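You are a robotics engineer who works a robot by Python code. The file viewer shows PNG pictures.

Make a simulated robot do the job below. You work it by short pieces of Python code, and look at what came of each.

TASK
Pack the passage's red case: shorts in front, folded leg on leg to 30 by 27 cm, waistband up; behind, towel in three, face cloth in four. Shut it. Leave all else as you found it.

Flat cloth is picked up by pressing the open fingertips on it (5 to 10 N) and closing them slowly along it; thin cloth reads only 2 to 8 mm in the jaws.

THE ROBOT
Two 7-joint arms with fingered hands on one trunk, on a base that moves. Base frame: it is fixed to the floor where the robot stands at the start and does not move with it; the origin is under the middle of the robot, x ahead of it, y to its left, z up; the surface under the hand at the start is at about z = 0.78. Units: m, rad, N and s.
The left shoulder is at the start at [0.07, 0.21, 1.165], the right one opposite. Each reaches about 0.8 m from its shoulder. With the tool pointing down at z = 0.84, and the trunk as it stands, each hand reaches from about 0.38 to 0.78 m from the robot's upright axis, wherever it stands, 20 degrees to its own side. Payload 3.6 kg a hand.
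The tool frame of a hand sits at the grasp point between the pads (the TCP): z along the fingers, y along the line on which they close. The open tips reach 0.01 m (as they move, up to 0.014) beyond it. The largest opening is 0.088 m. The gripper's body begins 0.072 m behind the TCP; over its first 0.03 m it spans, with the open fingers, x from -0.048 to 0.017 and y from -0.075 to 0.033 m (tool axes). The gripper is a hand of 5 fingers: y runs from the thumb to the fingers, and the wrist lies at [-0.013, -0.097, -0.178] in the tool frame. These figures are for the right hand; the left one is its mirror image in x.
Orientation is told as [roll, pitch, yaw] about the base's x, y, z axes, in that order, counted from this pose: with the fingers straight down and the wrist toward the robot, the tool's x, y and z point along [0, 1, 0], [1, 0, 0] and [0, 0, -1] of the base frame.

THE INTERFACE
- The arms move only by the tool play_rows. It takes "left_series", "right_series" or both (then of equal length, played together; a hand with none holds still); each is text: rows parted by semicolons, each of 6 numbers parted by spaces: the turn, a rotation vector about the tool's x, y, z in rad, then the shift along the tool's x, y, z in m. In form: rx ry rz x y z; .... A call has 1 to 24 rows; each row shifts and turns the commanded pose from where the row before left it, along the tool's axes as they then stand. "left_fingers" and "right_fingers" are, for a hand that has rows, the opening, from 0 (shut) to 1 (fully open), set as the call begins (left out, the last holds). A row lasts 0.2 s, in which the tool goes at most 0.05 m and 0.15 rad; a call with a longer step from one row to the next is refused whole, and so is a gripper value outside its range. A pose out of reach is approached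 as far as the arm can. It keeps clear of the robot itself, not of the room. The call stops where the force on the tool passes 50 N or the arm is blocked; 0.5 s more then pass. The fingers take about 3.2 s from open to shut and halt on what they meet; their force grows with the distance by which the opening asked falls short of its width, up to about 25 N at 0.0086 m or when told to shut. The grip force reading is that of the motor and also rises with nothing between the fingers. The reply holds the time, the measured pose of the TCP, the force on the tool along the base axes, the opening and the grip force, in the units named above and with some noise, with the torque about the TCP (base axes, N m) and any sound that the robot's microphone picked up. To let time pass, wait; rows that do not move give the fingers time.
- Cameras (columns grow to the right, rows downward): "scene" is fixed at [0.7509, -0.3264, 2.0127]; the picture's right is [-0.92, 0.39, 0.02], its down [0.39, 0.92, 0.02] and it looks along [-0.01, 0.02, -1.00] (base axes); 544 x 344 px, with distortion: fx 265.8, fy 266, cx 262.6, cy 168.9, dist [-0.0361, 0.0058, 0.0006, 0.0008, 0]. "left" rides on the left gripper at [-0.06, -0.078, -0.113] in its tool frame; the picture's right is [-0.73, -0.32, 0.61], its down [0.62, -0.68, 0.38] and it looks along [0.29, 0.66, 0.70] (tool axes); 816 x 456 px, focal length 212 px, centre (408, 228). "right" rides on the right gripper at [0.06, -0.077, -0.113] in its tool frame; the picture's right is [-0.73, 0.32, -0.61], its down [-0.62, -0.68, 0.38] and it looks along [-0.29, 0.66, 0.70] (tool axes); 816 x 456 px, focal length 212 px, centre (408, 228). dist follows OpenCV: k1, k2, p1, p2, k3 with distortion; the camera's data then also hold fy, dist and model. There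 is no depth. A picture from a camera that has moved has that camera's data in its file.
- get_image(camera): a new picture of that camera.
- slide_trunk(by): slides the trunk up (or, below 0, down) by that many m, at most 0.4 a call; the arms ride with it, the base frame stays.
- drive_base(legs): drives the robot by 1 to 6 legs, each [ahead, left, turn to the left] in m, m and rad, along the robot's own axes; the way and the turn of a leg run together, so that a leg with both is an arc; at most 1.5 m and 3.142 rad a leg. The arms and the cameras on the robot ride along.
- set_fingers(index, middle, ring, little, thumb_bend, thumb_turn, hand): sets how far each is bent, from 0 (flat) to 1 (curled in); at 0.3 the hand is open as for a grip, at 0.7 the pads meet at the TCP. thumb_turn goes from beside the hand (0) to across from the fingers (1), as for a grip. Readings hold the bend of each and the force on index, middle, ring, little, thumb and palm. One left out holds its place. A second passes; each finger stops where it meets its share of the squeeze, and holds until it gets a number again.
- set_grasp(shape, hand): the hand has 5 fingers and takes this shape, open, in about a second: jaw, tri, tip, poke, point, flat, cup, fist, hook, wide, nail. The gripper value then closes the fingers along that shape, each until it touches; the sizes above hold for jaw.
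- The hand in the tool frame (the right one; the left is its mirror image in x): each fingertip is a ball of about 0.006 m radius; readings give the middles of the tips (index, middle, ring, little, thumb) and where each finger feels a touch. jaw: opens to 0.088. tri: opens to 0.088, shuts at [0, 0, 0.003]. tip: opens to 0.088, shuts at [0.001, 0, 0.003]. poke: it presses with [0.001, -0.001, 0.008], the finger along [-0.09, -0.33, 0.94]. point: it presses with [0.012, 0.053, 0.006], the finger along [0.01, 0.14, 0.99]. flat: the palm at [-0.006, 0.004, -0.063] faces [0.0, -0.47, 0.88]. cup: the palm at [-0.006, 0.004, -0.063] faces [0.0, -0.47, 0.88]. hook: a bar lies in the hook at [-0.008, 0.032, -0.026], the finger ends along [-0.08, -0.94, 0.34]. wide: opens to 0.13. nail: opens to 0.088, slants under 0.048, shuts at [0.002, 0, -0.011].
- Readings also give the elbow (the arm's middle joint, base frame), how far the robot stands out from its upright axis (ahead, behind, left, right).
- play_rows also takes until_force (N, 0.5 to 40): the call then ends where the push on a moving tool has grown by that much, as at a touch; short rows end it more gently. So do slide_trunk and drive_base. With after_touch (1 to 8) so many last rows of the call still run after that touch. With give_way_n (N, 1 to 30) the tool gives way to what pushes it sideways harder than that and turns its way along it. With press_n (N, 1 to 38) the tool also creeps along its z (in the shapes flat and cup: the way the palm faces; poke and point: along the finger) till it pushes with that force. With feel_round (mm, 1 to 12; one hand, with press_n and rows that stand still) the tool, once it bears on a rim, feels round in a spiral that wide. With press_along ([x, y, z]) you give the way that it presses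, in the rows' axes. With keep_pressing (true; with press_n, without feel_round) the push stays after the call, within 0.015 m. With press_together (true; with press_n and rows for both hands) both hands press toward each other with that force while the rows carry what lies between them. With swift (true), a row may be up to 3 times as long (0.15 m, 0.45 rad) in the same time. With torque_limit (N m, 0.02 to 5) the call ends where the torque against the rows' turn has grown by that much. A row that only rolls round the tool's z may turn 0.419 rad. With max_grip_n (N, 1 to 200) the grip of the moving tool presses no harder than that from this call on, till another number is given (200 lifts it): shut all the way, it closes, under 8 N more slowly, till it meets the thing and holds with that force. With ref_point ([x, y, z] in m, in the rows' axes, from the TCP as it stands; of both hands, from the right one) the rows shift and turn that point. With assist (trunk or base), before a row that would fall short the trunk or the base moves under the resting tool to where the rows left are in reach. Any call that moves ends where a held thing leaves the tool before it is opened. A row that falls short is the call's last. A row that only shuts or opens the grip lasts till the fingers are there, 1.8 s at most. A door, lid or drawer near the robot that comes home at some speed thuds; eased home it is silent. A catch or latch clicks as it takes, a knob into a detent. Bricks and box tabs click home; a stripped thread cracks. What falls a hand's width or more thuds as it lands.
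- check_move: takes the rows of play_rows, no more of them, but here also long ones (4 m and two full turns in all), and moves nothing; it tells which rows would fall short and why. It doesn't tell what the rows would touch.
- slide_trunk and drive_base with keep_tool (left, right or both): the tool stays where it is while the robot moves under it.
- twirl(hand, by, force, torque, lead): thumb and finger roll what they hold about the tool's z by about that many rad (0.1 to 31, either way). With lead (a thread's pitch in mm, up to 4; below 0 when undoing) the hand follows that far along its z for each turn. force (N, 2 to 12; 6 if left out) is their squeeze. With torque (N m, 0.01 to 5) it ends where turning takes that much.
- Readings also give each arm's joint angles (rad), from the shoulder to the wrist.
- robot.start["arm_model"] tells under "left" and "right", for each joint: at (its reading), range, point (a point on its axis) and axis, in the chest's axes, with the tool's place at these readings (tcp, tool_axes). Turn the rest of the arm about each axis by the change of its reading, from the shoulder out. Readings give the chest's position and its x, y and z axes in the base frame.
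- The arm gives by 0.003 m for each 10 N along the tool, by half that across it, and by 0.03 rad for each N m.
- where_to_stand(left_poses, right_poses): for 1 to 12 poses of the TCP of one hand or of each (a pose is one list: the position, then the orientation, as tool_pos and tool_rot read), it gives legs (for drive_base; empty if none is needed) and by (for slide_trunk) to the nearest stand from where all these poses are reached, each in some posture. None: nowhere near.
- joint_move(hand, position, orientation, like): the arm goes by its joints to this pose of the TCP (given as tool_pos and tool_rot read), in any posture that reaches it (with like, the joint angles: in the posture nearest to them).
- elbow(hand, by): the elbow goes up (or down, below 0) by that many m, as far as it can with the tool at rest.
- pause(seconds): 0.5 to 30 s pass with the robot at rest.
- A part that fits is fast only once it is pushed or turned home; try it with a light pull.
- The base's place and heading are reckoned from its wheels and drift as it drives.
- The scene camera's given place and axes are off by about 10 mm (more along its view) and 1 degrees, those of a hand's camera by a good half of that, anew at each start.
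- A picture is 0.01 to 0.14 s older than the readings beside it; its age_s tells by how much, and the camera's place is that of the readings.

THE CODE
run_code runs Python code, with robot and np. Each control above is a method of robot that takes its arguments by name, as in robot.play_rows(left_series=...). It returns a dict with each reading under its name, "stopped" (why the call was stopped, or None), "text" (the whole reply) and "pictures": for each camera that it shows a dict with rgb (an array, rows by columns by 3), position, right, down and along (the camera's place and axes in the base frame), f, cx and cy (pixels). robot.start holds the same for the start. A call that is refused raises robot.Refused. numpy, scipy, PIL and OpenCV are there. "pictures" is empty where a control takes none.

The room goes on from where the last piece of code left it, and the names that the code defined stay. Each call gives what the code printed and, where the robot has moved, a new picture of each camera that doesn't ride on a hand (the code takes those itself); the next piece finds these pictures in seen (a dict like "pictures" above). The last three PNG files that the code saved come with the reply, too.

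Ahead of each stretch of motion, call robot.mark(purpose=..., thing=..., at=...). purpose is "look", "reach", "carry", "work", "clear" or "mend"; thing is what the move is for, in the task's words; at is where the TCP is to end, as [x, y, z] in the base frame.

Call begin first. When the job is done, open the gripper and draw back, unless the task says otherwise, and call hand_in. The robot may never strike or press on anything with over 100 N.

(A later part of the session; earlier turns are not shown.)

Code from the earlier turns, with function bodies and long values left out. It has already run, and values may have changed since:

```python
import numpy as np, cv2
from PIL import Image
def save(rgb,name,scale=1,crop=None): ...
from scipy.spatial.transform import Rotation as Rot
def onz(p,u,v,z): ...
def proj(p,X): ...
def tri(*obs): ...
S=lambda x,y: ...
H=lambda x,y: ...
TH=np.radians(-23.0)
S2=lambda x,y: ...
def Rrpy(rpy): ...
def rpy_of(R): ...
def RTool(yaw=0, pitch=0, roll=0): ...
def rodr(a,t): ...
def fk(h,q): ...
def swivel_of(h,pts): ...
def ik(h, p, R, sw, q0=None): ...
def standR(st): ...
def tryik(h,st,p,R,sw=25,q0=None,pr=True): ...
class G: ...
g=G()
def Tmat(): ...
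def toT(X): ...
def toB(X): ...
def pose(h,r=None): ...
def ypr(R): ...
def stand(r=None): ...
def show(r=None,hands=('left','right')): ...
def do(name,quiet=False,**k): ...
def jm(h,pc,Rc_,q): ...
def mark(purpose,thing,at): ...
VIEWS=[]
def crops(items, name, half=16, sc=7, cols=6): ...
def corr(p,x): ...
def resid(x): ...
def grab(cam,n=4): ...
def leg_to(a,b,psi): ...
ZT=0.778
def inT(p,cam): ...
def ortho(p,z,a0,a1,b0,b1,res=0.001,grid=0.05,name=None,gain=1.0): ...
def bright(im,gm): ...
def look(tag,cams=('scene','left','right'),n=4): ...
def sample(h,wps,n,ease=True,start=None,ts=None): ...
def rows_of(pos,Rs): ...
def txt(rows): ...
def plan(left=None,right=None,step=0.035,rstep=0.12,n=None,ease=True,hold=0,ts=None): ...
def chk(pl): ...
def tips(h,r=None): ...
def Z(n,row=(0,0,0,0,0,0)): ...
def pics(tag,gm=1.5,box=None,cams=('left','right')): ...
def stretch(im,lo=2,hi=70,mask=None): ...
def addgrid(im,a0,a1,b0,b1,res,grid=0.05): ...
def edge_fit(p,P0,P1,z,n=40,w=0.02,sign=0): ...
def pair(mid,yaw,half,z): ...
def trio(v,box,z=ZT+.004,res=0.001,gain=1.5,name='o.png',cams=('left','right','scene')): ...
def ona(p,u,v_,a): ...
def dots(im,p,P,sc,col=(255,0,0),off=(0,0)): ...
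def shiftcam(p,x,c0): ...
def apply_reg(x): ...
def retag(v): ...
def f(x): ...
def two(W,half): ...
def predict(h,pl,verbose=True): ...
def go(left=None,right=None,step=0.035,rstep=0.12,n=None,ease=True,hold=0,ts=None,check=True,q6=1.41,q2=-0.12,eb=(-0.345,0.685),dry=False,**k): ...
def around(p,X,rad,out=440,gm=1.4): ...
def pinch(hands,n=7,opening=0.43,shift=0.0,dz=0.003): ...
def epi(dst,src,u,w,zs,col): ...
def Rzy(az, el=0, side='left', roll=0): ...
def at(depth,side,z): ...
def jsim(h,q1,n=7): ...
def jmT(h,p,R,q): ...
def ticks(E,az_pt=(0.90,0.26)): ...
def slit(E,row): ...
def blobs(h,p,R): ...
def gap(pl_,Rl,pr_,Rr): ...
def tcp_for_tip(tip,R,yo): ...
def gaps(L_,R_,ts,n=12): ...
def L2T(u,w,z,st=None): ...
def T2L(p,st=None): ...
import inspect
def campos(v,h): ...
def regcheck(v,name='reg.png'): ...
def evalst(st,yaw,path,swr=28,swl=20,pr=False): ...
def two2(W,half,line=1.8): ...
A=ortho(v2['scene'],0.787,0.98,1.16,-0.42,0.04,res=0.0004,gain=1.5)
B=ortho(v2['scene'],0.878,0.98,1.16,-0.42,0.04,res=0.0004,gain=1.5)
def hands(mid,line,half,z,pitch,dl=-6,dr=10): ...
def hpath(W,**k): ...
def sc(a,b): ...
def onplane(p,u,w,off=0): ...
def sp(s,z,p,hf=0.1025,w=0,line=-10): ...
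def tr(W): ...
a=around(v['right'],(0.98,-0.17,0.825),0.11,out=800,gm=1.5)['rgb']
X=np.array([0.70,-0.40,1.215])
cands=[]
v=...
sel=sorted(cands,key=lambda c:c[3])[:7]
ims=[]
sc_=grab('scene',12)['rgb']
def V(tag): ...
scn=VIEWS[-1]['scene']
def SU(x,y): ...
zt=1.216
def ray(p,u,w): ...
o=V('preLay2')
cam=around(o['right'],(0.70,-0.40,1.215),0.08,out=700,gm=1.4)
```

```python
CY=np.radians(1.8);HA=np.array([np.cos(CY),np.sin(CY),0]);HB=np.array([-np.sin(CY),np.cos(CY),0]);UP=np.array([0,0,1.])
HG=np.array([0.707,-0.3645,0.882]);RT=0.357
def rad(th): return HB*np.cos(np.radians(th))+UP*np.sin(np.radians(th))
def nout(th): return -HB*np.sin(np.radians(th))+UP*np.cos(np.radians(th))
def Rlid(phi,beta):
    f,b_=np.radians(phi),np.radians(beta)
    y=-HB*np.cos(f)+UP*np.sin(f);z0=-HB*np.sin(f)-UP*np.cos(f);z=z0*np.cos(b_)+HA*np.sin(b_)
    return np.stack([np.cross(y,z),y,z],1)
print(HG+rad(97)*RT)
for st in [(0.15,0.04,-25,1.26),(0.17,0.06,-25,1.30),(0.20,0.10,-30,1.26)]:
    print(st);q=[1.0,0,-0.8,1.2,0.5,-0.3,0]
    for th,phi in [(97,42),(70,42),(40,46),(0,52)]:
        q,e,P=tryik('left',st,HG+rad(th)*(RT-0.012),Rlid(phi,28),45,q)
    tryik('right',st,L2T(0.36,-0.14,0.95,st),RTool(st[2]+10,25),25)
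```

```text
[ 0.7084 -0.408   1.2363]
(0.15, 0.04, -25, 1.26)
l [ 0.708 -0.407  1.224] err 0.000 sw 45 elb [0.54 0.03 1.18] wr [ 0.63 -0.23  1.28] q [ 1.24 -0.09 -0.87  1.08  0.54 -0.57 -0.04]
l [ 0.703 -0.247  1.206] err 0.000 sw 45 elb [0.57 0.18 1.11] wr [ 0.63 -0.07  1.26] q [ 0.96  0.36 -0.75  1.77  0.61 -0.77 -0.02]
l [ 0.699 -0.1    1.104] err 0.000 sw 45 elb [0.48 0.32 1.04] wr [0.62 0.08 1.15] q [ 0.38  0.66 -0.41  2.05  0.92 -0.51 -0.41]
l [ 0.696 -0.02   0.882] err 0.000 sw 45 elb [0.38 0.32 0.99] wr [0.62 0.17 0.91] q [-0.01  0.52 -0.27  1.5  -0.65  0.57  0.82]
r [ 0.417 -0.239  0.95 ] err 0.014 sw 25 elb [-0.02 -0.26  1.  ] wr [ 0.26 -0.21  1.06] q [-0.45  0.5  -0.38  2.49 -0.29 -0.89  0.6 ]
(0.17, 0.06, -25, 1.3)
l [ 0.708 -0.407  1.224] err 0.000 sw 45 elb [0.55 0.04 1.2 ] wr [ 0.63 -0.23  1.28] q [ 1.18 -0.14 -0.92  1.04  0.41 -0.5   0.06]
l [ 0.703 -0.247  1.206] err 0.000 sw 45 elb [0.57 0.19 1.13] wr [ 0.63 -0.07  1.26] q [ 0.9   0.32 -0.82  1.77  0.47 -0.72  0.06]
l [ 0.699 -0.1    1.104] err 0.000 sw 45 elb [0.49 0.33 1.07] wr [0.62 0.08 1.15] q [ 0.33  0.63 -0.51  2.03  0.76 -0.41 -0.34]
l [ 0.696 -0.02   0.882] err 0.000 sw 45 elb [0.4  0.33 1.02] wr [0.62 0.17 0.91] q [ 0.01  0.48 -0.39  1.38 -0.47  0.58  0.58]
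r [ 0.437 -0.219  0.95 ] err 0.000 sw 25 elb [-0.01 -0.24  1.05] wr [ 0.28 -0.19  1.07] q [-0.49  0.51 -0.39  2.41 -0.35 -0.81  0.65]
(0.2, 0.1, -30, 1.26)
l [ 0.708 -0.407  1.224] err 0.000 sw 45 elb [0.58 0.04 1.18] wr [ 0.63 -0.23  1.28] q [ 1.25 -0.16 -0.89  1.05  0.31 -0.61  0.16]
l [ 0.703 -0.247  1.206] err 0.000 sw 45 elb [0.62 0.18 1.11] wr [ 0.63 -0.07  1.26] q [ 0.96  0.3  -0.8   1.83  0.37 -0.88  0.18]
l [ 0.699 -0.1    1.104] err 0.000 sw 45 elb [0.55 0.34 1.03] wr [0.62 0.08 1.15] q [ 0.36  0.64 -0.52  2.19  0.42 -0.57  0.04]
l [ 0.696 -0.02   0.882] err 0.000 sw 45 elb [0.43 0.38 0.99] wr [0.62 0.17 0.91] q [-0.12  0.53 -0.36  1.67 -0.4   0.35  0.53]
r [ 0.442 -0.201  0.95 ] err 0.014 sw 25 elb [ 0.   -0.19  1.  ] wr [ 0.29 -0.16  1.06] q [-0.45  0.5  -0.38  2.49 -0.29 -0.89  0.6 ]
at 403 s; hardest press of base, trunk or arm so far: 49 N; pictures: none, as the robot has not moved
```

```python
STL=(0.125,0.025,-25,1.261);st0=stand()
def carry_pose(p,R,stA,stB):   # pose at stand B -> the same pose on the robot at stand A
    Ra,ca=standR(stA);Rb,cb=standR(stB);return Ra@Rb.T@(np.array(p)-cb)+ca,Ra@Rb.T@R
def simq(h,q,st,poses):
    Rc,c=standR(st);q=np.array(q,float);out=[]
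    for p,R in poses:
        p=Rc.T@(np.array(p)-c);R=Rc.T@R
        for it in range(10):
            pp,RR,pts,ax=fk(h,q);e=np.r_[p-pp,Rot.from_matrix(R@RR.T).as_rotvec()*0.3]
            J=np.vstack([np.cross(ax,pp-pts).T,ax.T*0.3]);q=q+J.T@np.linalg.solve(J@J.T+1e-4*np.eye(6),e)
        pts=fk(h,q)[2];out.append(np.r_[Rc@pts[3]+c,swivel_of(h,pts),q])
    return np.array(out)
PRE=(np.array([0.695,-0.27,1.265]),Rlid(45,26))
pL=carry_pose(*PRE,st0,STL);print(pL[0].round(3))
pR=(L2T(0.39,-0.10,0.93),RTool(st0[2]+12,24))
Lw=[((0.92,0.33,1.10),RTool(-10,30)),pL];Rw=[((0.90,-0.08,0.955),RTool(6,14)),pR]
go(left=Lw,right=Rw,dry=True,step=0.04);gaps(Lw,Rw,None)
q=predict('left',plan(Lw,Rw,step=0.04),False)[-1,4:11]
ths=np.linspace(97,0,25)
poses=[(PRE[0]*(1-t)+(HG+rad(97)*RT)*t,PRE[1]) for t in np.linspace(0,1,6)]+[(HG+rad(th)*(RT-0.014),Rlid(np.interp(th,[0,50,97],[50,43,45]),26)) for th in ths]
print(simq('left',q,STL,poses)[::2].round(2))
```

```text
[0.971 0.197 1.265]
 pred l q6 max 1.16 q2 min 0.23 q4 1.68..1.95 elb b 0.44..0.49 zmin 1.00 sw end 35 q end [ 1.02  0.23 -0.58  1.68  0.73 -0.86 -0.18]
 pred r q6 max 1.19 q2 min 0.26 q4 1.41..2.40 elb b -0.20..-0.14 zmin 0.97 sw end 7 q end [-0.36  0.26 -0.4   2.39 -0.23 -0.93  0.33]
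check: every row is in reach
dry []
 gap [0.443 0.422 0.395 0.364 0.331 0.301 0.278 0.265 0.262 0.262 0.259 0.263 0.271] 
 dist [0.61  0.586 0.554 0.518 0.479 0.441 0.409 0.386 0.376 0.377 0.389 0.407 0.425]
[[ 0.54  0.12  1.13 35.07  1.02  0.23 -0.58  1.66  0.74 -0.85 -0.19]
 [ 0.54  0.08  1.14 34.33  1.07  0.1  -0.64  1.46  0.68 -0.76 -0.22]
 [ 0.52  0.04  1.16 34.14  1.15 -0.04 -0.68  1.2   0.67 -0.63 -0.27]
 [ 0.51  0.02  1.16 34.37  1.17 -0.1  -0.7   1.05  0.69 -0.54 -0.32]
 [ 0.53  0.06  1.14 34.27  1.08  0.03 -0.67  1.3   0.67 -0.65 -0.27]
 [ 0.53  0.1   1.12 35.08  1.    0.16 -0.65  1.5   0.7  -0.72 -0.25]
 [ 0.53  0.14  1.1  36.54  0.92  0.28 -0.61  1.66  0.75 -0.75 -0.25]
 [ 0.53  0.19  1.09 38.76  0.83  0.41 -0.58  1.79  0.82 -0.75 -0.26]
 [ 0.52  0.23  1.07 41.98  0.73  0.53 -0.54  1.88  0.9  -0.7  -0.3 ]
 [ 0.5   0.28  1.07 46.44  0.61  0.65 -0.51  1.94  0.99 -0.61 -0.37]
 [ 0.48  0.32  1.07 52.67  0.48  0.77 -0.5   1.95  1.14 -0.45 -0.49]
 [ 0.46  0.35  1.08 61.77  0.4   0.89 -0.56  1.93  1.42 -0.26 -0.76]
 [ 0.43  0.35  1.06 59.05  0.22  0.84 -0.43  1.86  1.88 -0.28 -1.33]
 [ 0.4   0.34  1.02 49.5   0.08  0.68 -0.25  1.75  2.02 -0.45 -1.64]
 [ 0.37  0.31  1.   42.04  0.03  0.54 -0.16  1.6   2.1  -0.59 -1.87]
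 [ 0.36  0.28  0.98 35.66  0.04  0.42 -0.1   1.41  2.16 -0.73 -2.07]]
at 403 s; hardest press of base, trunk or arm so far: 49 N; pictures: scene
```

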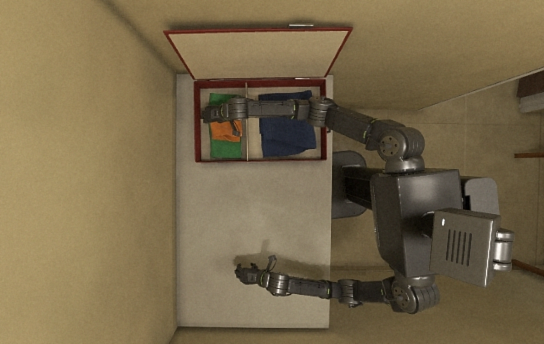

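```python
mark('clear','face cloth',pR[0])
go(right=[((0.89,-0.09,0.945),RTool(-2,14))],eb=(-0.275,0.685))
v=pics('packed',1.5,cams=('right',))
A=ortho(v['scene'],0.825,0.86,1.13,-0.38,0.02,res=0.0005,gain=1.5);B=ortho(v['right'],0.825,0.86,1.13,-0.38,0.02,res=0.0005,gain=1.5)
Image.fromarray(np.vstack([A,B])).save('o.png')
g.c1=around(V('fc19')['right'],(0.98,-0.17,0.825),0.10,out=700,gm=1.5);g.c2=around(v['right'],(0.98,-0.17,0.825),0.10,out=700,gm=1.5)
Image.fromarray(np.hstack([g.c1['rgb'],g.c2['rgb']])).save('t.png')
```

```text
pred r q6 max 1.22 q2 min 0.45 q4 1.41..2.04 elb b -0.20..-0.19 zmin 0.99 sw end 29 q end [ 0.07  0.45 -0.04  2.04  0.15 -1.22  0.41]
check: every row is in reach
t 404.8 stopped: None stand [0.331 0.134 8.019 1.261]
  l [0.8736 0.4242 0.8994] [ 6.  10.   0.2] F [ 0.2  0.1 -0.2] w 0.0365 gf 0.0 ff [0.0, 0.0, 0.0, 0.1, 0.0, 0.0] 
     elb [0.464 0.482 0.999] sw 32 q [ 0.31  0.42 -0.35  1.73  0.21 -1.09  0.39]
  r [ 0.8897 -0.0901  0.9457] [-2.  13.8 -0. ] F [ 0.4 -0.1  1. ] w 0.0441 gf 0.0 ff [0.0, 0.1, 0.0, 0.1, 0.0, 0.0] 
     elb [ 0.494 -0.188  0.987] sw 29 q [ 0.07  0.45 -0.04  2.03  0.16 -1.22  0.4 ]
  > right joints allow a turn about the tool's z of: [0.698, -3.84] | hardest press of base, trunk or arm so far: 49 N | stops so far: 1
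Traceback (most recent call last):
  File "code142", line 3, in <module>
    v=pics('packed',1.5,cams=('right',))
  File "code15", line 5, in pics
    v=look(tag)
  File "code12", line 38, in look
    for c in cams: d[c]=inT(d['B'][c],c)
                        ~~~^^^^^^^^^^^^^
  File "code12", line 7, in inT
    q['position']=np.array(p['position'])@M+o
                  ~~~~~~~~~~~~~~~~~~~~~~~^~
ValueError: matmul: Input operand 1 does not have enough dimensions (has 0, gufunc core with signature (n?,k),(k,m?)->(n?,m?) requires 1)
at 405 s; hardest press of base, trunk or arm so far: 49 N; pictures: scene
```

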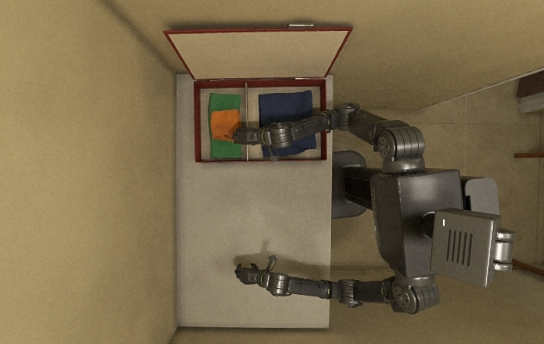

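```python
print(TH)
import types
used=set()
for k,f in list(globals().items()):
    if isinstance(f,types.FunctionType) and f.__code__.co_filename.startswith('code'):
        for nme in ('RT','HA','HB','UP','HG','CY','V','N','ME','M0','DIR','Y','X','ST','PRE','rad','tr','sp','sc','ray','hands'):
            if nme in f.__code__.co_names: used.add((nme,k))
print(sorted(used))
```

```text
-0.4014257279586958
[('DIR', 'sp'), ('HA', 'Rlid'), ('HB', 'Rlid'), ('HB', 'nout'), ('HB', 'rad'), ('M0', 'sp'), ('RT', 'inT'), ('UP', 'Rlid'), ('UP', 'nout'), ('UP', 'rad'), ('hands', 'hpath'), ('ray', 'epi'), ('ray', 'ona'), ('ray', 'onz'), ('ray', 'tri')]
at 405 s; hardest press of base, trunk or arm so far: 49 N; pictures: none, as the robot has not moved
```

```python
RTAB=0.357
RT=Rot.from_euler('z',TH).as_matrix()
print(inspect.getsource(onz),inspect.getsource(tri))
def ray(p,u,w):
    x=(u-p['cx'])/p['f'];y=(w-p['cy'])/p.get('fy',p['f'])
    if 'dist' in p:
        x,y=cv2.undistortPoints(np.array([[[x,y]]],float),np.eye(3),np.array(p['dist'],float))[0,0]
    d=np.array(p['along'])+np.array(p['right'])*x+np.array(p['down'])*y;return d/np.linalg.norm(d)
v=pics('packed',1.5,cams=('right',))
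print(v['scene']['position'],onz(v['scene'],*SU(93,147),1.216))
A=ortho(v['scene'],0.825,0.86,1.13,-0.38,0.02,res=0.0005,gain=1.5);B=ortho(v['right'],0.825,0.86,1.13,-0.38,0.02,res=0.0005,gain=1.5)
Image.fromarray(np.vstack([A,B])).save('o.png')
g.c1=around(V('fc19')['right'],(0.98,-0.17,0.825),0.10,out=700,gm=1.5);g.c2=around(v['right'],(0.98,-0.17,0.825),0.10,out=700,gm=1.5)
Image.fromarray(np.hstack([g.c1['rgb'],g.c2['rgb']])).save('t.png')
```

```text
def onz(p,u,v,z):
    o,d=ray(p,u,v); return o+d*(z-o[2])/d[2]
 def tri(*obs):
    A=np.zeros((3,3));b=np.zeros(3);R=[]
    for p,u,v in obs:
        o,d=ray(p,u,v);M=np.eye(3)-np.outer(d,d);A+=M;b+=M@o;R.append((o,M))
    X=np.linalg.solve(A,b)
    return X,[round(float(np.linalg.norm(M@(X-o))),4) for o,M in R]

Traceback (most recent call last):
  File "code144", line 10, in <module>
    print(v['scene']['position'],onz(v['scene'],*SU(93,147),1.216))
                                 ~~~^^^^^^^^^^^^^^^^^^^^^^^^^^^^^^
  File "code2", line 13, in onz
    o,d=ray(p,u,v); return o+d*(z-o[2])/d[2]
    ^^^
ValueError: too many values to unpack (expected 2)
at 405 s; hardest press of base, trunk or arm so far: 49 N; pictures: r.png
```

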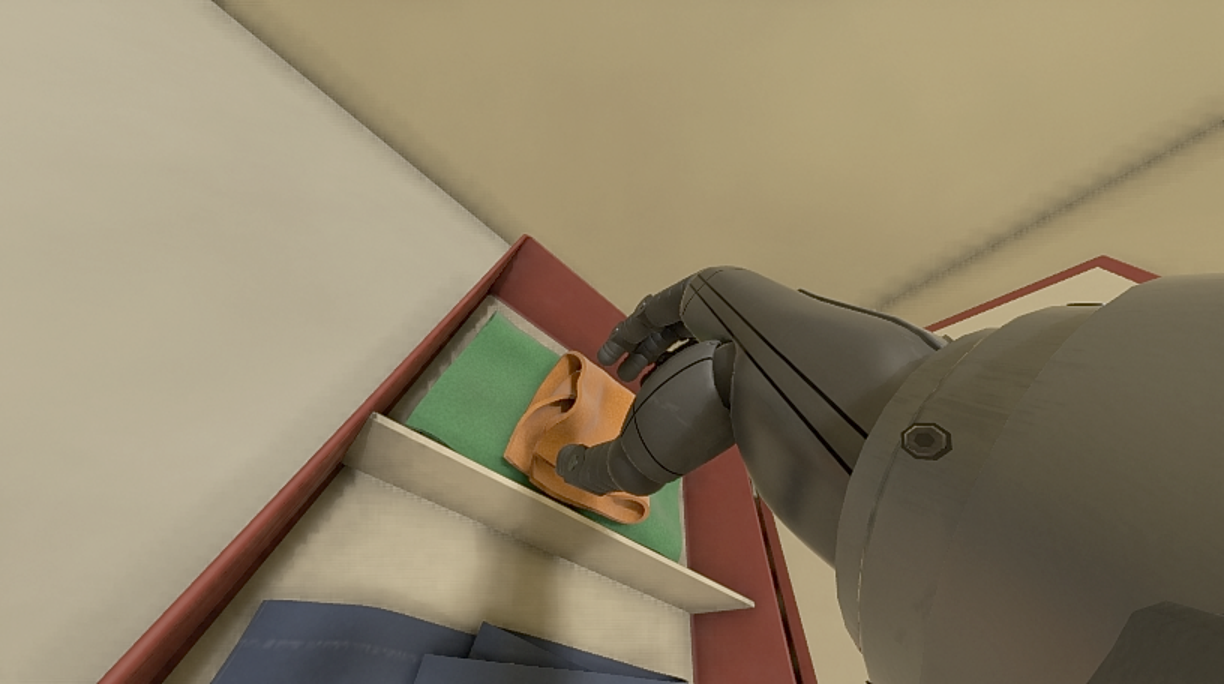

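```python
def ray(p,u,w):
    x=(u-p['cx'])/p['f'];y=(w-p['cy'])/p.get('fy',p['f'])
    if 'dist' in p:
        x,y=cv2.undistortPoints(np.array([[[x,y]]],float),np.eye(3),np.array(p['dist'],float))[0,0]
    d=np.array(p['along'])+np.array(p['right'])*x+np.array(p['down'])*y;return np.array(p['position']),d/np.linalg.norm(d)
v=VIEWS[-1]
print(v['scene']['position'],onz(v['scene'],*SU(93,147),1.216))
A=ortho(v['scene'],0.825,0.86,1.13,-0.38,0.02,res=0.0005,gain=1.5);B=ortho(v['right'],0.825,0.86,1.13,-0.38,0.02,res=0.0005,gain=1.5)
Image.fromarray(np.vstack([A,B])).save('o.png')
g.c1=around(V('fc19')['right'],(0.98,-0.17,0.825),0.10,out=700,gm=1.5);g.c2=around(v['right'],(0.98,-0.17,0.825),0.10,out=700,gm=1.5)
Image.fromarray(np.hstack([g.c1['rgb'],g.c2['rgb']])).save('t.png')
```

```text
[ 0.817  -0.0052  1.9992] [ 1.112  -0.3947  1.216 ]
at 405 s; hardest press of base, trunk or arm so far: 49 N; pictures: o.png, t.png
```

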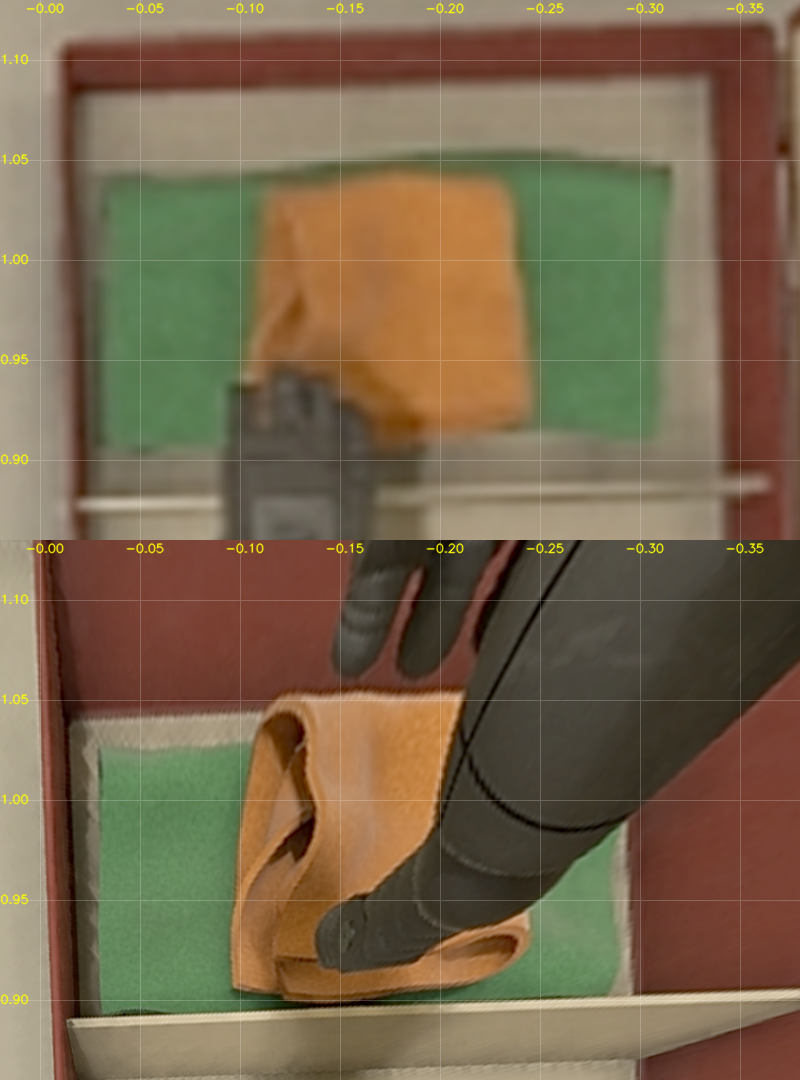

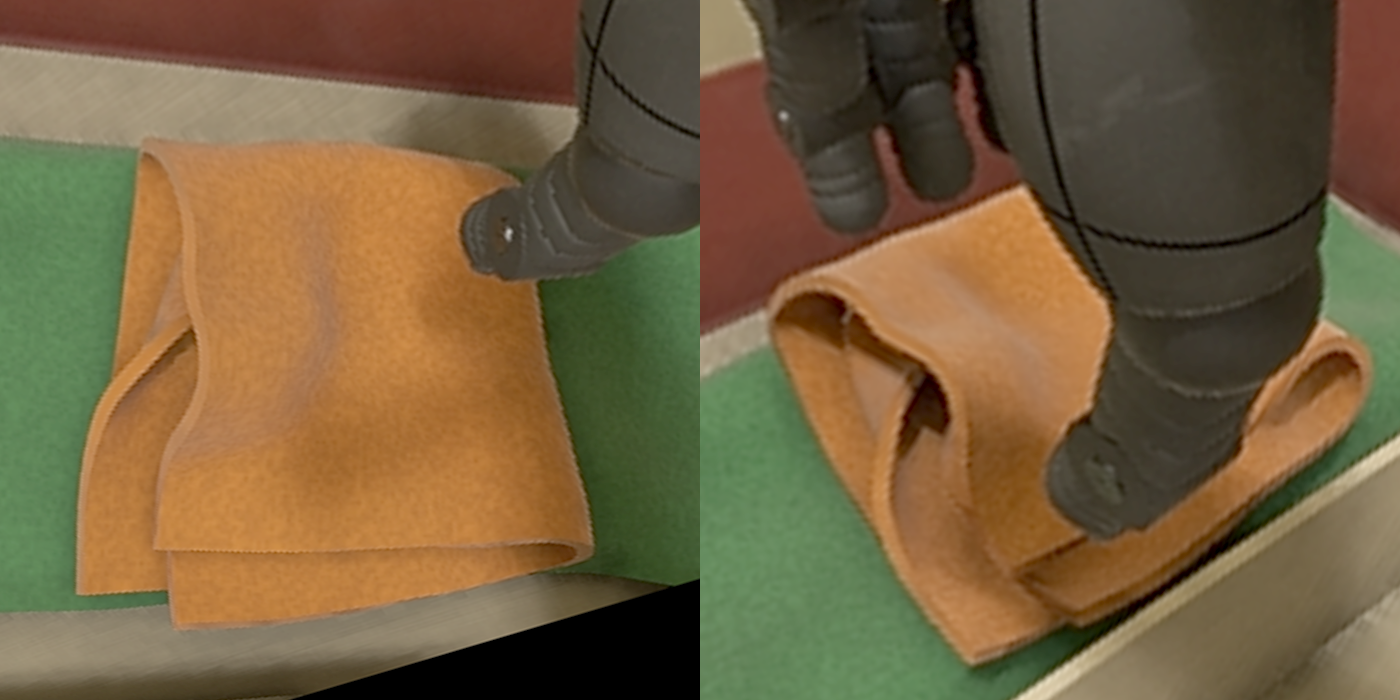

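```python
print('loop top',tri((g.c1,178,185),(g.c2,130,287)),'hump',tri((g.c1,203,370),(g.c2,243,375)),'corner',tri((g.c1,78,594),(g.c2,270,662)))
st0=stand();pL=carry_pose(*PRE,st0,STL);pR=(L2T(0.39,-0.10,0.93),RTool(st0[2]+12,24))
mark('reach','lid',HG+rad(97)*RTAB)
Lw=[((0.92,0.33,1.10),RTool(-10,30)),pL];Rw=[pR]
go(left=Lw,right=Rw,step=0.04,left_fingers=0.21,eb=(-0.275,0.685))
for nm,p in (('r elbow',toT(g.last['right_elbow'])),('r hand',pose('right')[0]),('l hand',pose('left')[0])): print(nm,L2T(*T2L(p),STL).round(3))
print(leg_to(*STL[:3]),g.last['stands out'])
ortho(look('packed2')['scene'],0.81,0.5,1.15,-0.42,0.05,res=0.0007,gain=1.5,name='o.png');
```

```text
loop top (array([ 1.0125, -0.1197,  0.8503]), [0.0007, 0.0007]) hump (array([ 0.9658, -0.1277,  0.8492]), [0.0001, 0.0001]) corner (array([ 0.9135, -0.1006,  0.8133]), [0.0003, 0.0003])
 pred l q6 max 1.16 q2 min 0.23 q4 1.68..1.94 elb b 0.44..0.49 zmin 1.00 sw end 35 q end [ 1.02  0.23 -0.58  1.68  0.73 -0.86 -0.18]
 pred r q6 max 1.21 q2 min 0.29 q4 2.06..2.39 elb b -0.19..-0.15 zmin 0.97 sw end 9 q end [-0.35  0.29 -0.42  2.39 -0.24 -0.94  0.37]
check: every row is in reach
t 408.2 stopped: None stand [0.331 0.134 8.024 1.261]
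  l [0.9702 0.1973 1.2649] [-55.2  45.2  26. ] F [-0.  -1.  -0.6] w 0.0193 gf 0.1 ff [0.0, 0.0, 0.0, 0.0, 0.0, 0.1] 
     elb [0.628 0.443 1.123] sw 35 q [ 1.02  0.23 -0.58  1.68  0.73 -0.86 -0.19]
  r [0.7324 0.0892 0.9299] [19.8 24.2 -0.1] F [-0.1  0.2  1.1] w 0.0441 gf 0.0 ff [0.0, 0.0, 0.0, 0.0, 0.0, 0.1] 
     elb [ 0.357 -0.147  0.972] sw 8 q [-0.36  0.27 -0.41  2.39 -0.24 -0.93  0.36]
  > left joints allow a turn about the tool's z of: [2.793, -1.047] | right joints allow a turn about the tool's z of: [0.349, -4.887] | hardest press of base, trunk or arm so far: 49 N | stops so far: 1
r elbow [-0.006 -0.224  0.972]
r hand [ 0.437 -0.231  0.93 ]
l hand [ 0.695 -0.27   1.265]
[-0.19053188985170796, -0.13997038167034134, -0.576385324899846] [0.68, 0.27, 0.33, 0.35]
at 408 s; hardest press of base, trunk or arm so far: 49 N; pictures: scene, o.png
```

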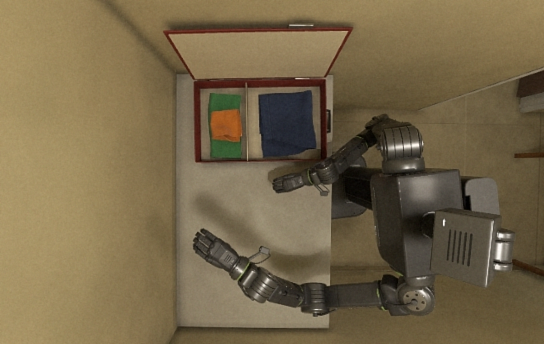

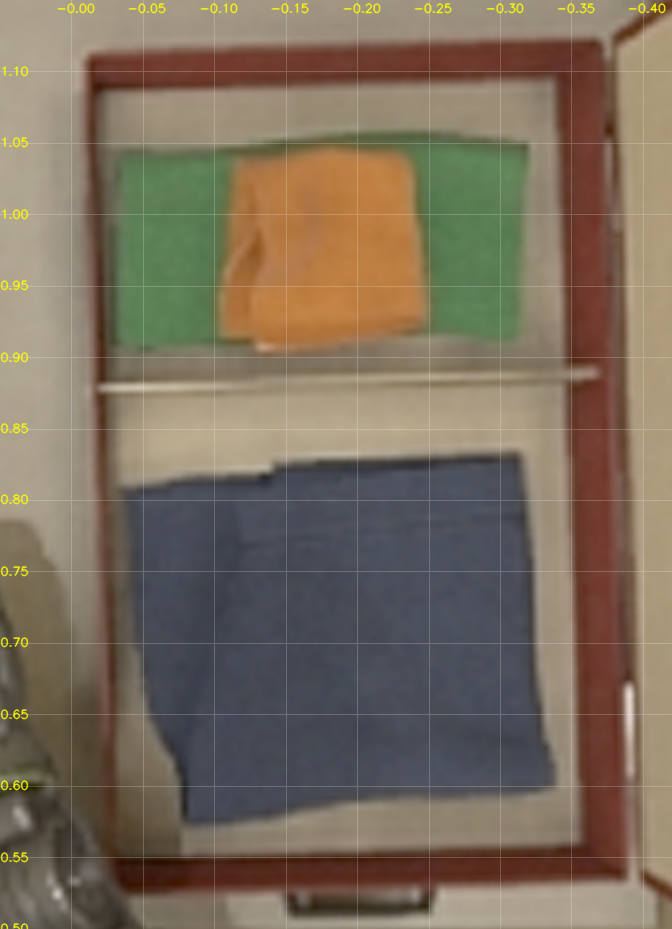

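```python
p0=VIEWS[0]['scene']
im=ortho(p0,ZT+0.004,0.48,1.2,0.0,0.78,res=0.001,gain=1.5,name='t.png')
v=VIEWS[-1]
im=ortho(v['scene'],0.80,0.53,0.88,-0.37,0.0,res=0.0005,grid=0).astype(int)
m=((im[...,2]>im[...,0]+5)).astype(np.uint8);m=cv2.morphologyEx(m,cv2.MORPH_OPEN,np.ones((5,5),np.uint8))
c=max(cv2.findContours(m,cv2.RETR_EXTERNAL,cv2.CHAIN_APPROX_NONE)[0],key=cv2.contourArea);rc=cv2.minAreaRect(c)
print('shorts rect',np.array(rc[1])*0.0005,rc[2],'area',cv2.contourArea(c)*0.0005**2)
im=ortho(p0,ZT+0.004,0.48,1.2,0.0,0.78,res=0.0005,grid=0).astype(int)
m=((im[...,2]>im[...,0]+5)&(im[...,2]>im[...,1])).astype(np.uint8);m=cv2.morphologyEx(m,cv2.MORPH_OPEN,np.ones((5,5),np.uint8))
c=max(cv2.findContours(m,cv2.RETR_EXTERNAL,cv2.CHAIN_APPROX_NONE)[0],key=cv2.contourArea);rc=cv2.minAreaRect(c)
print('flat rect',np.array(rc[1])*0.0005,rc[2],'area',cv2.contourArea(c)*0.0005**2)
print([[round(1.2-y*0.0005,3),round(0.78-x*0.0005,3)] for x,y in cv2.approxPolyDP(c,14,True)[:,0].tolist()])
```

```text
shorts rect [0.2391 0.2753] 83.96356964111328 area 0.060924124999999996
flat rect [0.621  0.4735] 90.0 area 0.23593875
[[1.148, 0.268], [1.133, 0.428], [1.119, 0.452], [1.093, 0.571], [1.031, 0.695], [1.029, 0.733], [0.714, 0.73], [0.652, 0.738], [0.646, 0.699], [0.578, 0.556], [0.559, 0.452], [0.542, 0.423], [0.531, 0.266], [0.798, 0.268], [0.815, 0.417], [0.837, 0.454], [0.862, 0.424], [0.883, 0.267]]
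at 408 s; hardest press of base, trunk or arm so far: 49 N; pictures: t.png
```

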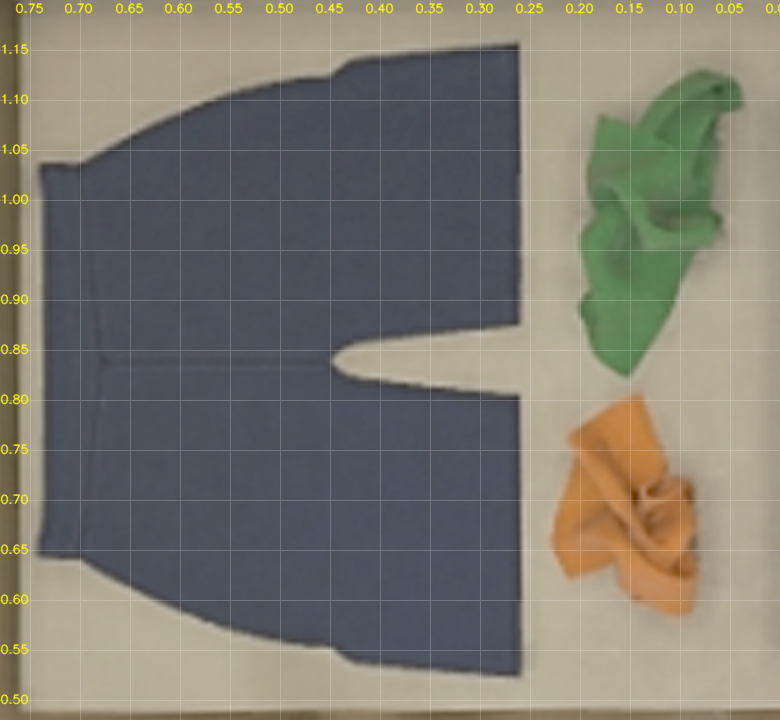

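```python
mark('reach','shorts',(0.68,-0.205,0.81))
Ws=[((0.715,-0.06,0.935),RTool(8,18)),((0.69,-0.185,0.885),RTool(4,4)),((0.682,-0.203,0.825),RTool(5,-3))]
tr(Ws+[((0.68,-0.203,0.805),RTool(5,-4)),((0.65,-0.206,0.805),RTool(5,-4))])
go(right=Ws,dry=True,eb=(-0.30,0.685))
```

```text
[[ 0.35  0.35  0.34  0.33  0.32  0.31  0.3   0.31  0.32  0.33  0.33  0.31]
 [-0.16 -0.18 -0.2  -0.22 -0.24 -0.27 -0.29 -0.3  -0.31 -0.31 -0.31 -0.3 ]
 [ 0.98  0.99  1.    1.01  1.03  1.06  1.09  1.1   1.11  1.1   1.09  1.11]
 [12.02 17.59 25.11 34.38 45.31 59.32 70.09 75.98 79.84 81.67 82.13 86.41]
 [ 0.31  0.36  0.41  0.47  0.53  0.63  0.7   0.75  0.79  0.82  0.8   0.77]
 [ 2.42  2.46  2.49  2.52  2.53  2.5   2.42  2.33  2.23  2.12  2.07  2.11]
 [-0.94 -0.96 -0.96 -0.95 -0.94 -0.91 -0.84 -0.81 -0.78 -0.76 -0.73 -0.69]]
 pred r q6 max 0.96 q2 min 0.30 q4 2.12..2.53 elb b -0.31..-0.16 zmin 0.98 sw end 82 q end [-0.82  0.82  0.25  2.12  0.52 -0.76  0.43]
check: right hand would fall short: row 6 (row 6: joint 4 at its end (1 is at the shoulder); short by 0.009 m and 0.017 rad; another posture of the arm reaches the last pose; with assist the robot looks for a place from which the rows are in reach)
dry ['right elbow', 'reach']
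at 408 s; hardest press of base, trunk or arm so far: 49 N; pictures: scene
```

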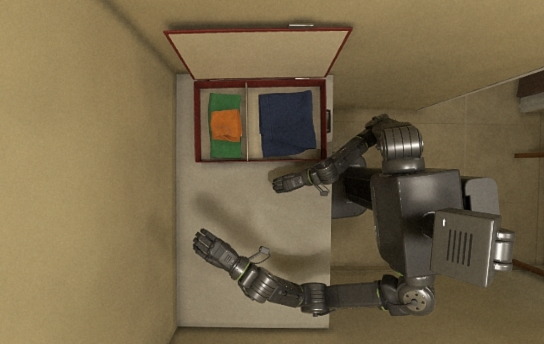

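```python
r=do('drive_base',legs=[leg_to(0.14,0.06,3)])
Ws=[((0.62,-0.14,0.925),RTool(8,12)),((0.675,-0.195,0.87),RTool(5,2)),((0.682,-0.203,0.825),RTool(5,-3))]
tr(Ws+[((0.68,-0.203,0.805),RTool(5,-4)),((0.65,-0.206,0.805),RTool(5,-4))])
go(right=Ws,eb=(-0.30,0.685),right_fingers=0.2)
v=pics('sh0',1.5,cams=('right',))
A=ortho(v['scene'],0.80,0.52,0.90,-0.38,0.0,res=0.0007,gain=1.7);B=ortho(v['right'],0.80,0.52,0.90,-0.38,0.0,res=0.0007,gain=1.7)
Image.fromarray(np.hstack([A,B])).save('o.png')
```

```text
t 410.6 stopped: None stand [0.14  0.06  3.161 1.261]
  l [0.7824 0.0697 1.2644] [-59.9  45.1  25.9] F [ 0.  -1.7 -0.4] w 0.0193 gf 0.1 ff [0.0, 0.0, 0.0, 0.0, 0.1, 0.1] 
     elb [0.462 0.344 1.124] sw 35 q [ 1.02  0.23 -0.58  1.68  0.73 -0.86 -0.19]
  r [ 0.5354 -0.0184  0.9292] [15.  24.2  0. ] F [ 0.8 -0.   0.7] w 0.0441 gf 0.1 ff [0.0, 0.0, 0.0, 0.0, 0.0, 0.0] 
     elb [ 0.142 -0.222  0.972] sw 8 q [-0.36  0.27 -0.41  2.39 -0.24 -0.93  0.36]
  > hardest press of base, trunk or arm so far: 49 N | stops so far: 1
[[ 0.16  0.17  0.19  0.21  0.23  0.25  0.27  0.29  0.3   0.31  0.3   0.28]
 [-0.23 -0.25 -0.26 -0.27 -0.28 -0.29 -0.29 -0.29 -0.29 -0.28 -0.28 -0.29]
 [ 0.97  0.97  0.98  0.98  0.99  0.99  1.    1.    1.    1.    1.    0.99]
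 [13.55 19.27 24.65 29.05 32.17 34.42 35.82 36.18 36.37 36.22 36.68 38.4 ]
 [ 0.31  0.35  0.4   0.44  0.48  0.51  0.52  0.52  0.51  0.49  0.49  0.51]
 [ 2.38  2.37  2.34  2.29  2.22  2.12  1.96  1.81  1.68  1.57  1.57  1.66]
 [-0.97 -1.01 -1.06 -1.11 -1.15 -1.19 -1.17 -1.15 -1.13 -1.08 -1.07 -1.08]]
 pred r q6 max 1.18 q2 min 0.31 q4 1.60..2.38 elb b -0.29..-0.23 zmin 0.97 sw end 36 q end [ 0.2   0.5  -0.2   1.6   0.42 -1.1   0.18]
check: every row is in reach
t 413.5 stopped: None stand [0.14  0.06  3.161 1.261]
  l [0.7813 0.0688 1.265 ] [-60.   45.1  26. ] F [-0.3 -1.4  0. ] w 0.0193 gf 0.0 ff [0.0, 0.1, 0.0, 0.0, 0.0, 0.1] 
     elb [0.462 0.344 1.123] sw 35 q [ 1.02  0.23 -0.58  1.68  0.73 -0.86 -0.18]
  r [ 0.6808 -0.2038  0.8253] [ 5.  -3.  -0.1] F [-0.3  0.4  0.2] w 0.0181 gf 0.0 ff [0.0, 0.1, 0.1, 0.0, 0.0, 0.0] 
     elb [ 0.305 -0.281  0.998] sw 36 q [ 0.19  0.49 -0.2   1.61  0.42 -1.11  0.18]
  > right joints allow a turn about the tool's z of: [1.047, -1.571] | hardest press of base, trunk or arm so far: 49 N | stops so far: 1
at 413 s; hardest press of base, trunk or arm so far: 49 N; pictures: scene, r.png, o.png
```

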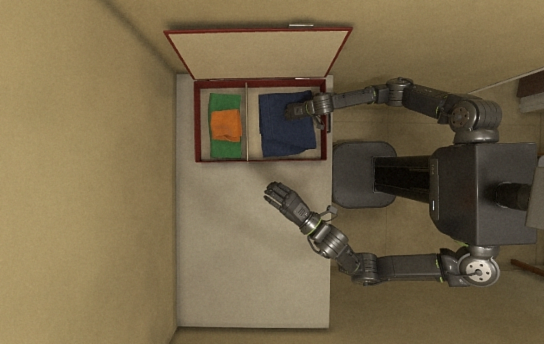

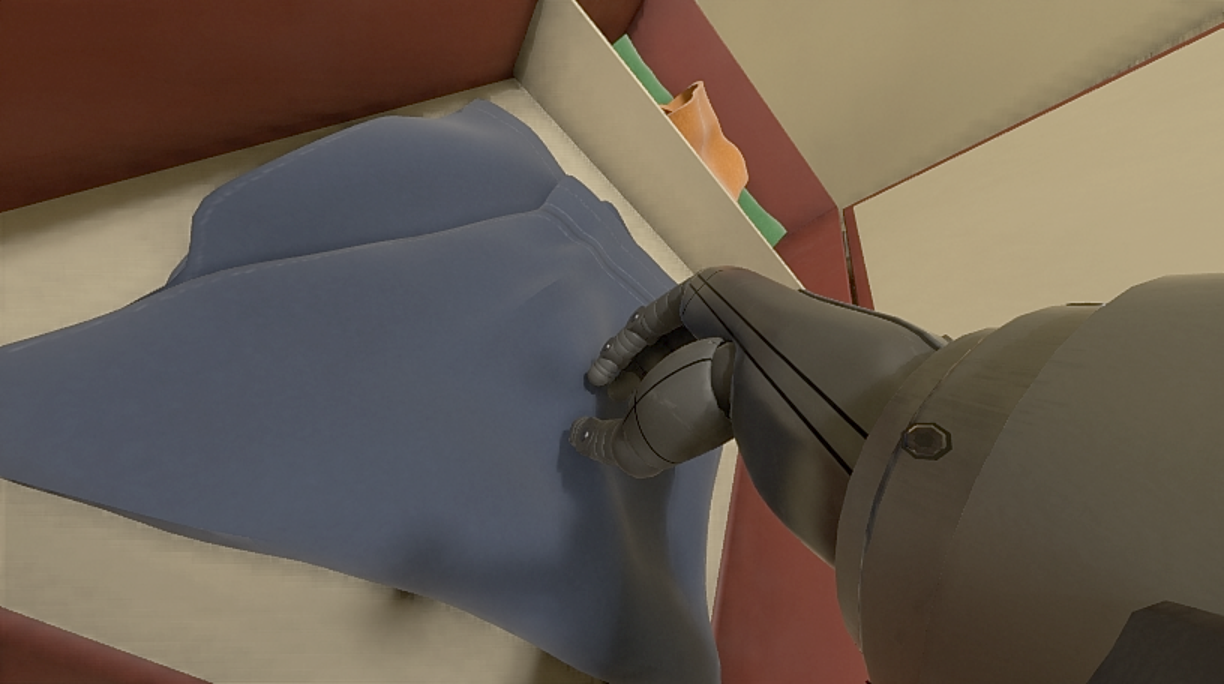

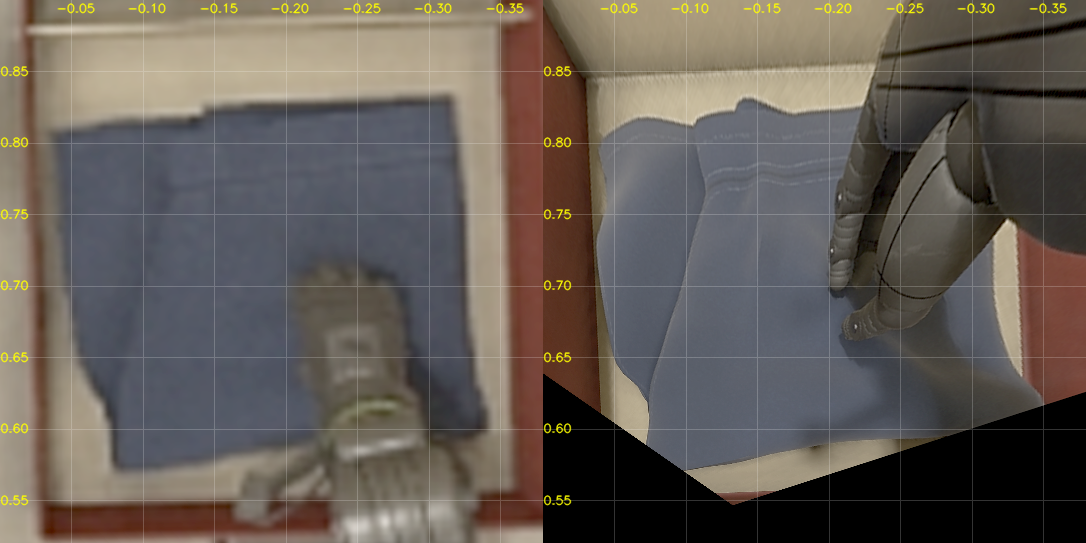

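```python
mark('work','shorts',(0.65,-0.206,0.806))
r=do('play_rows',right_series=Z(3,(0,0,0,0,0,0.004))+'; '+Z(6),press_n=2.5)
r=do('play_rows',right_series=Z(5,(0,0,0,0,-0.0034,0))+'; '+Z(1),press_n=2.5)
v=pics('sh1',1.5,cams=('right',))
A=ortho(v['scene'],0.80,0.52,0.90,-0.38,0.0,res=0.0007,gain=1.7);B=ortho(v['right'],0.80,0.52,0.90,-0.38,0.0,res=0.0007,gain=1.7)
Image.fromarray(np.hstack([A,B])).save('o.png')
```

```text
t 415.5 stopped: None stand [0.14  0.06  3.161 1.261]
  l [0.7814 0.0689 1.265 ] [-60.   45.1  25.9] F [ 0.  -1.4  0.1] w 0.0193 gf 0.0 ff [0.0, 0.0, 0.1, 0.0, 0.1, 0.0] 
     elb [0.462 0.344 1.123] sw 35 q [ 1.02  0.23 -0.58  1.68  0.73 -0.86 -0.18]
  r [ 0.6804 -0.2038  0.8067] [ 5.  -3.  -0.1] F [-0.2 -0.1  0.7] w 0.0181 gf 0.0 ff [0.0, 0.0, 0.0, 0.0, 0.0, 0.0] 
     elb [ 0.304 -0.278  0.996] sw 36 q [ 0.18  0.48 -0.21  1.56  0.41 -1.05  0.17]
  > right joints allow a turn about the tool's z of: [1.222, -1.571] | hardest press of base, trunk or arm so far: 49 N | stops so far: 1
t 417.4 stopped: None stand [0.14  0.06  3.161 1.261]
  l [0.7815 0.0689 1.2649] [-60.   45.1  25.9] F [-0.  -1.1 -0.1] w 0.0193 gf 0.1 ff [0.1, 0.0, 0.0, 0.0, 0.0, 0.0] 
     elb [0.462 0.344 1.123] sw 35 q [ 1.02  0.23 -0.58  1.68  0.73 -0.86 -0.18]
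  r [ 0.6637 -0.205   0.8053] [ 5.  -2.9 -0.1] F [ 1.2 -0.3  2. ] w 0.0151 gf 0.0 ff [0.1, 0.1, 0.0, 0.0, 0.1, 0.0] 
     elb [ 0.287 -0.283  0.994] sw 37 q [ 0.12  0.49 -0.19  1.62  0.4  -1.05  0.18]
  > right joints allow a turn about the tool's z of: [1.222, -1.745] | hardest press of base, trunk or arm so far: 49 N | stops so far: 1
at 417 s; hardest press of base, trunk or arm so far: 49 N; pictures: scene, r.png, o.png
```

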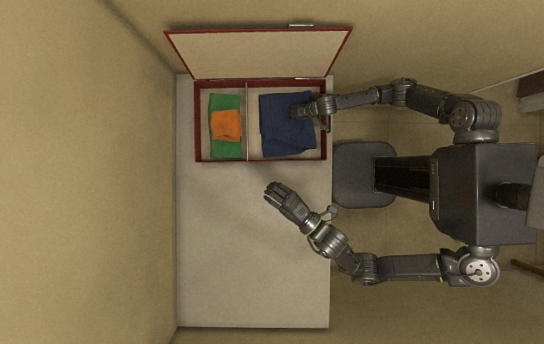

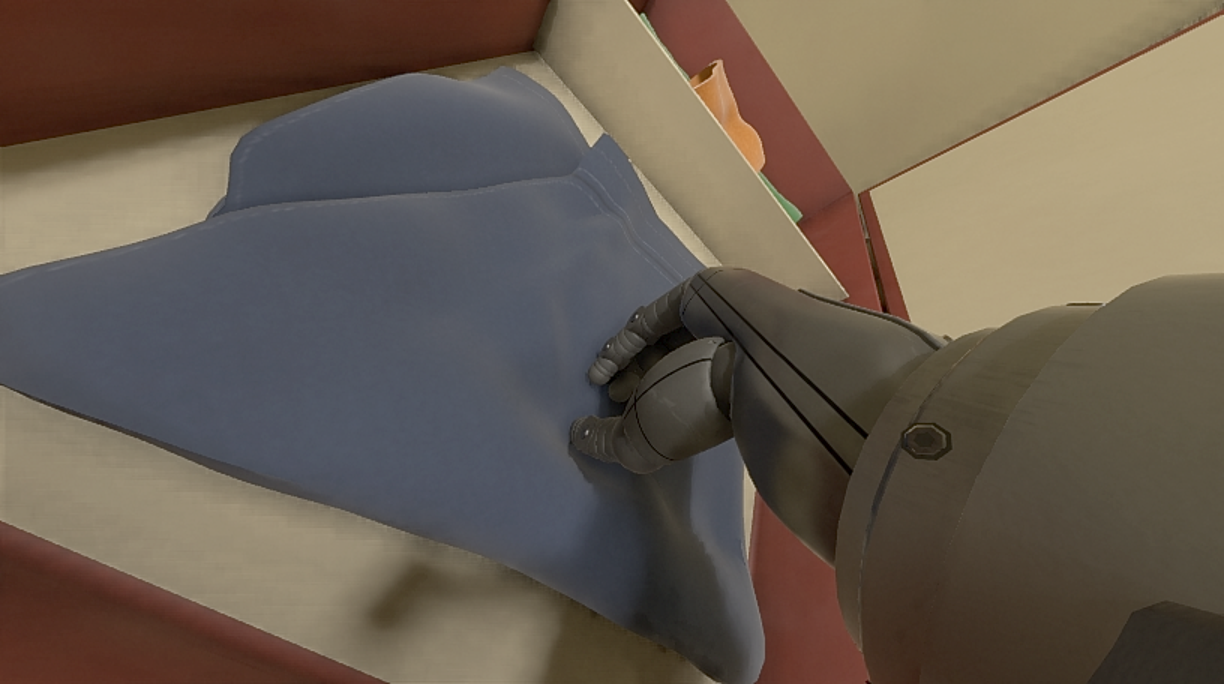

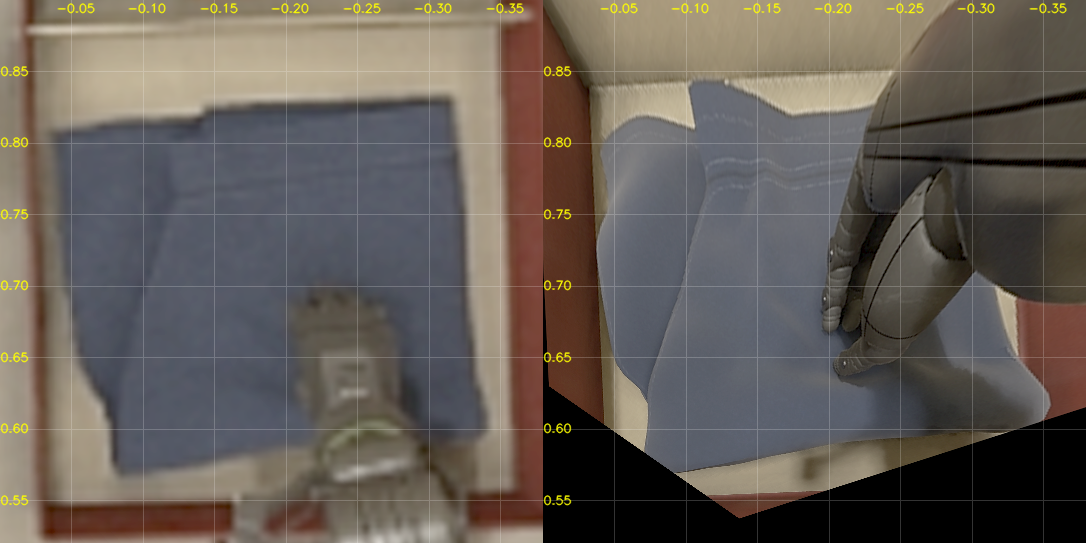

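```python
def stretch(im,lo=50,hi=135): return np.clip((im.astype(float)-lo)/(hi-lo)*255,0,255).astype(np.uint8)
ims=[]
for t in ('sh0','sh1'):
    ims.append(stretch(ortho(V(t)['right'],0.803,0.55,0.87,-0.36,-0.02,res=0.0005,grid=0,gain=1.7)))
Image.fromarray(np.hstack(ims)).save('o.png')
s2=inT(grab('scene',10),'scene')
ims=[stretch(ortho(p,0.803,0.55,0.87,-0.36,-0.02,res=0.0005,grid=0,gain=1.7),55,150) for p in (V('packed2')['scene'],s2)]
Image.fromarray(np.hstack(ims)).save('t.png')
```

```text
at 417 s; hardest press of base, trunk or arm so far: 49 N; pictures: o.png, t.png
```

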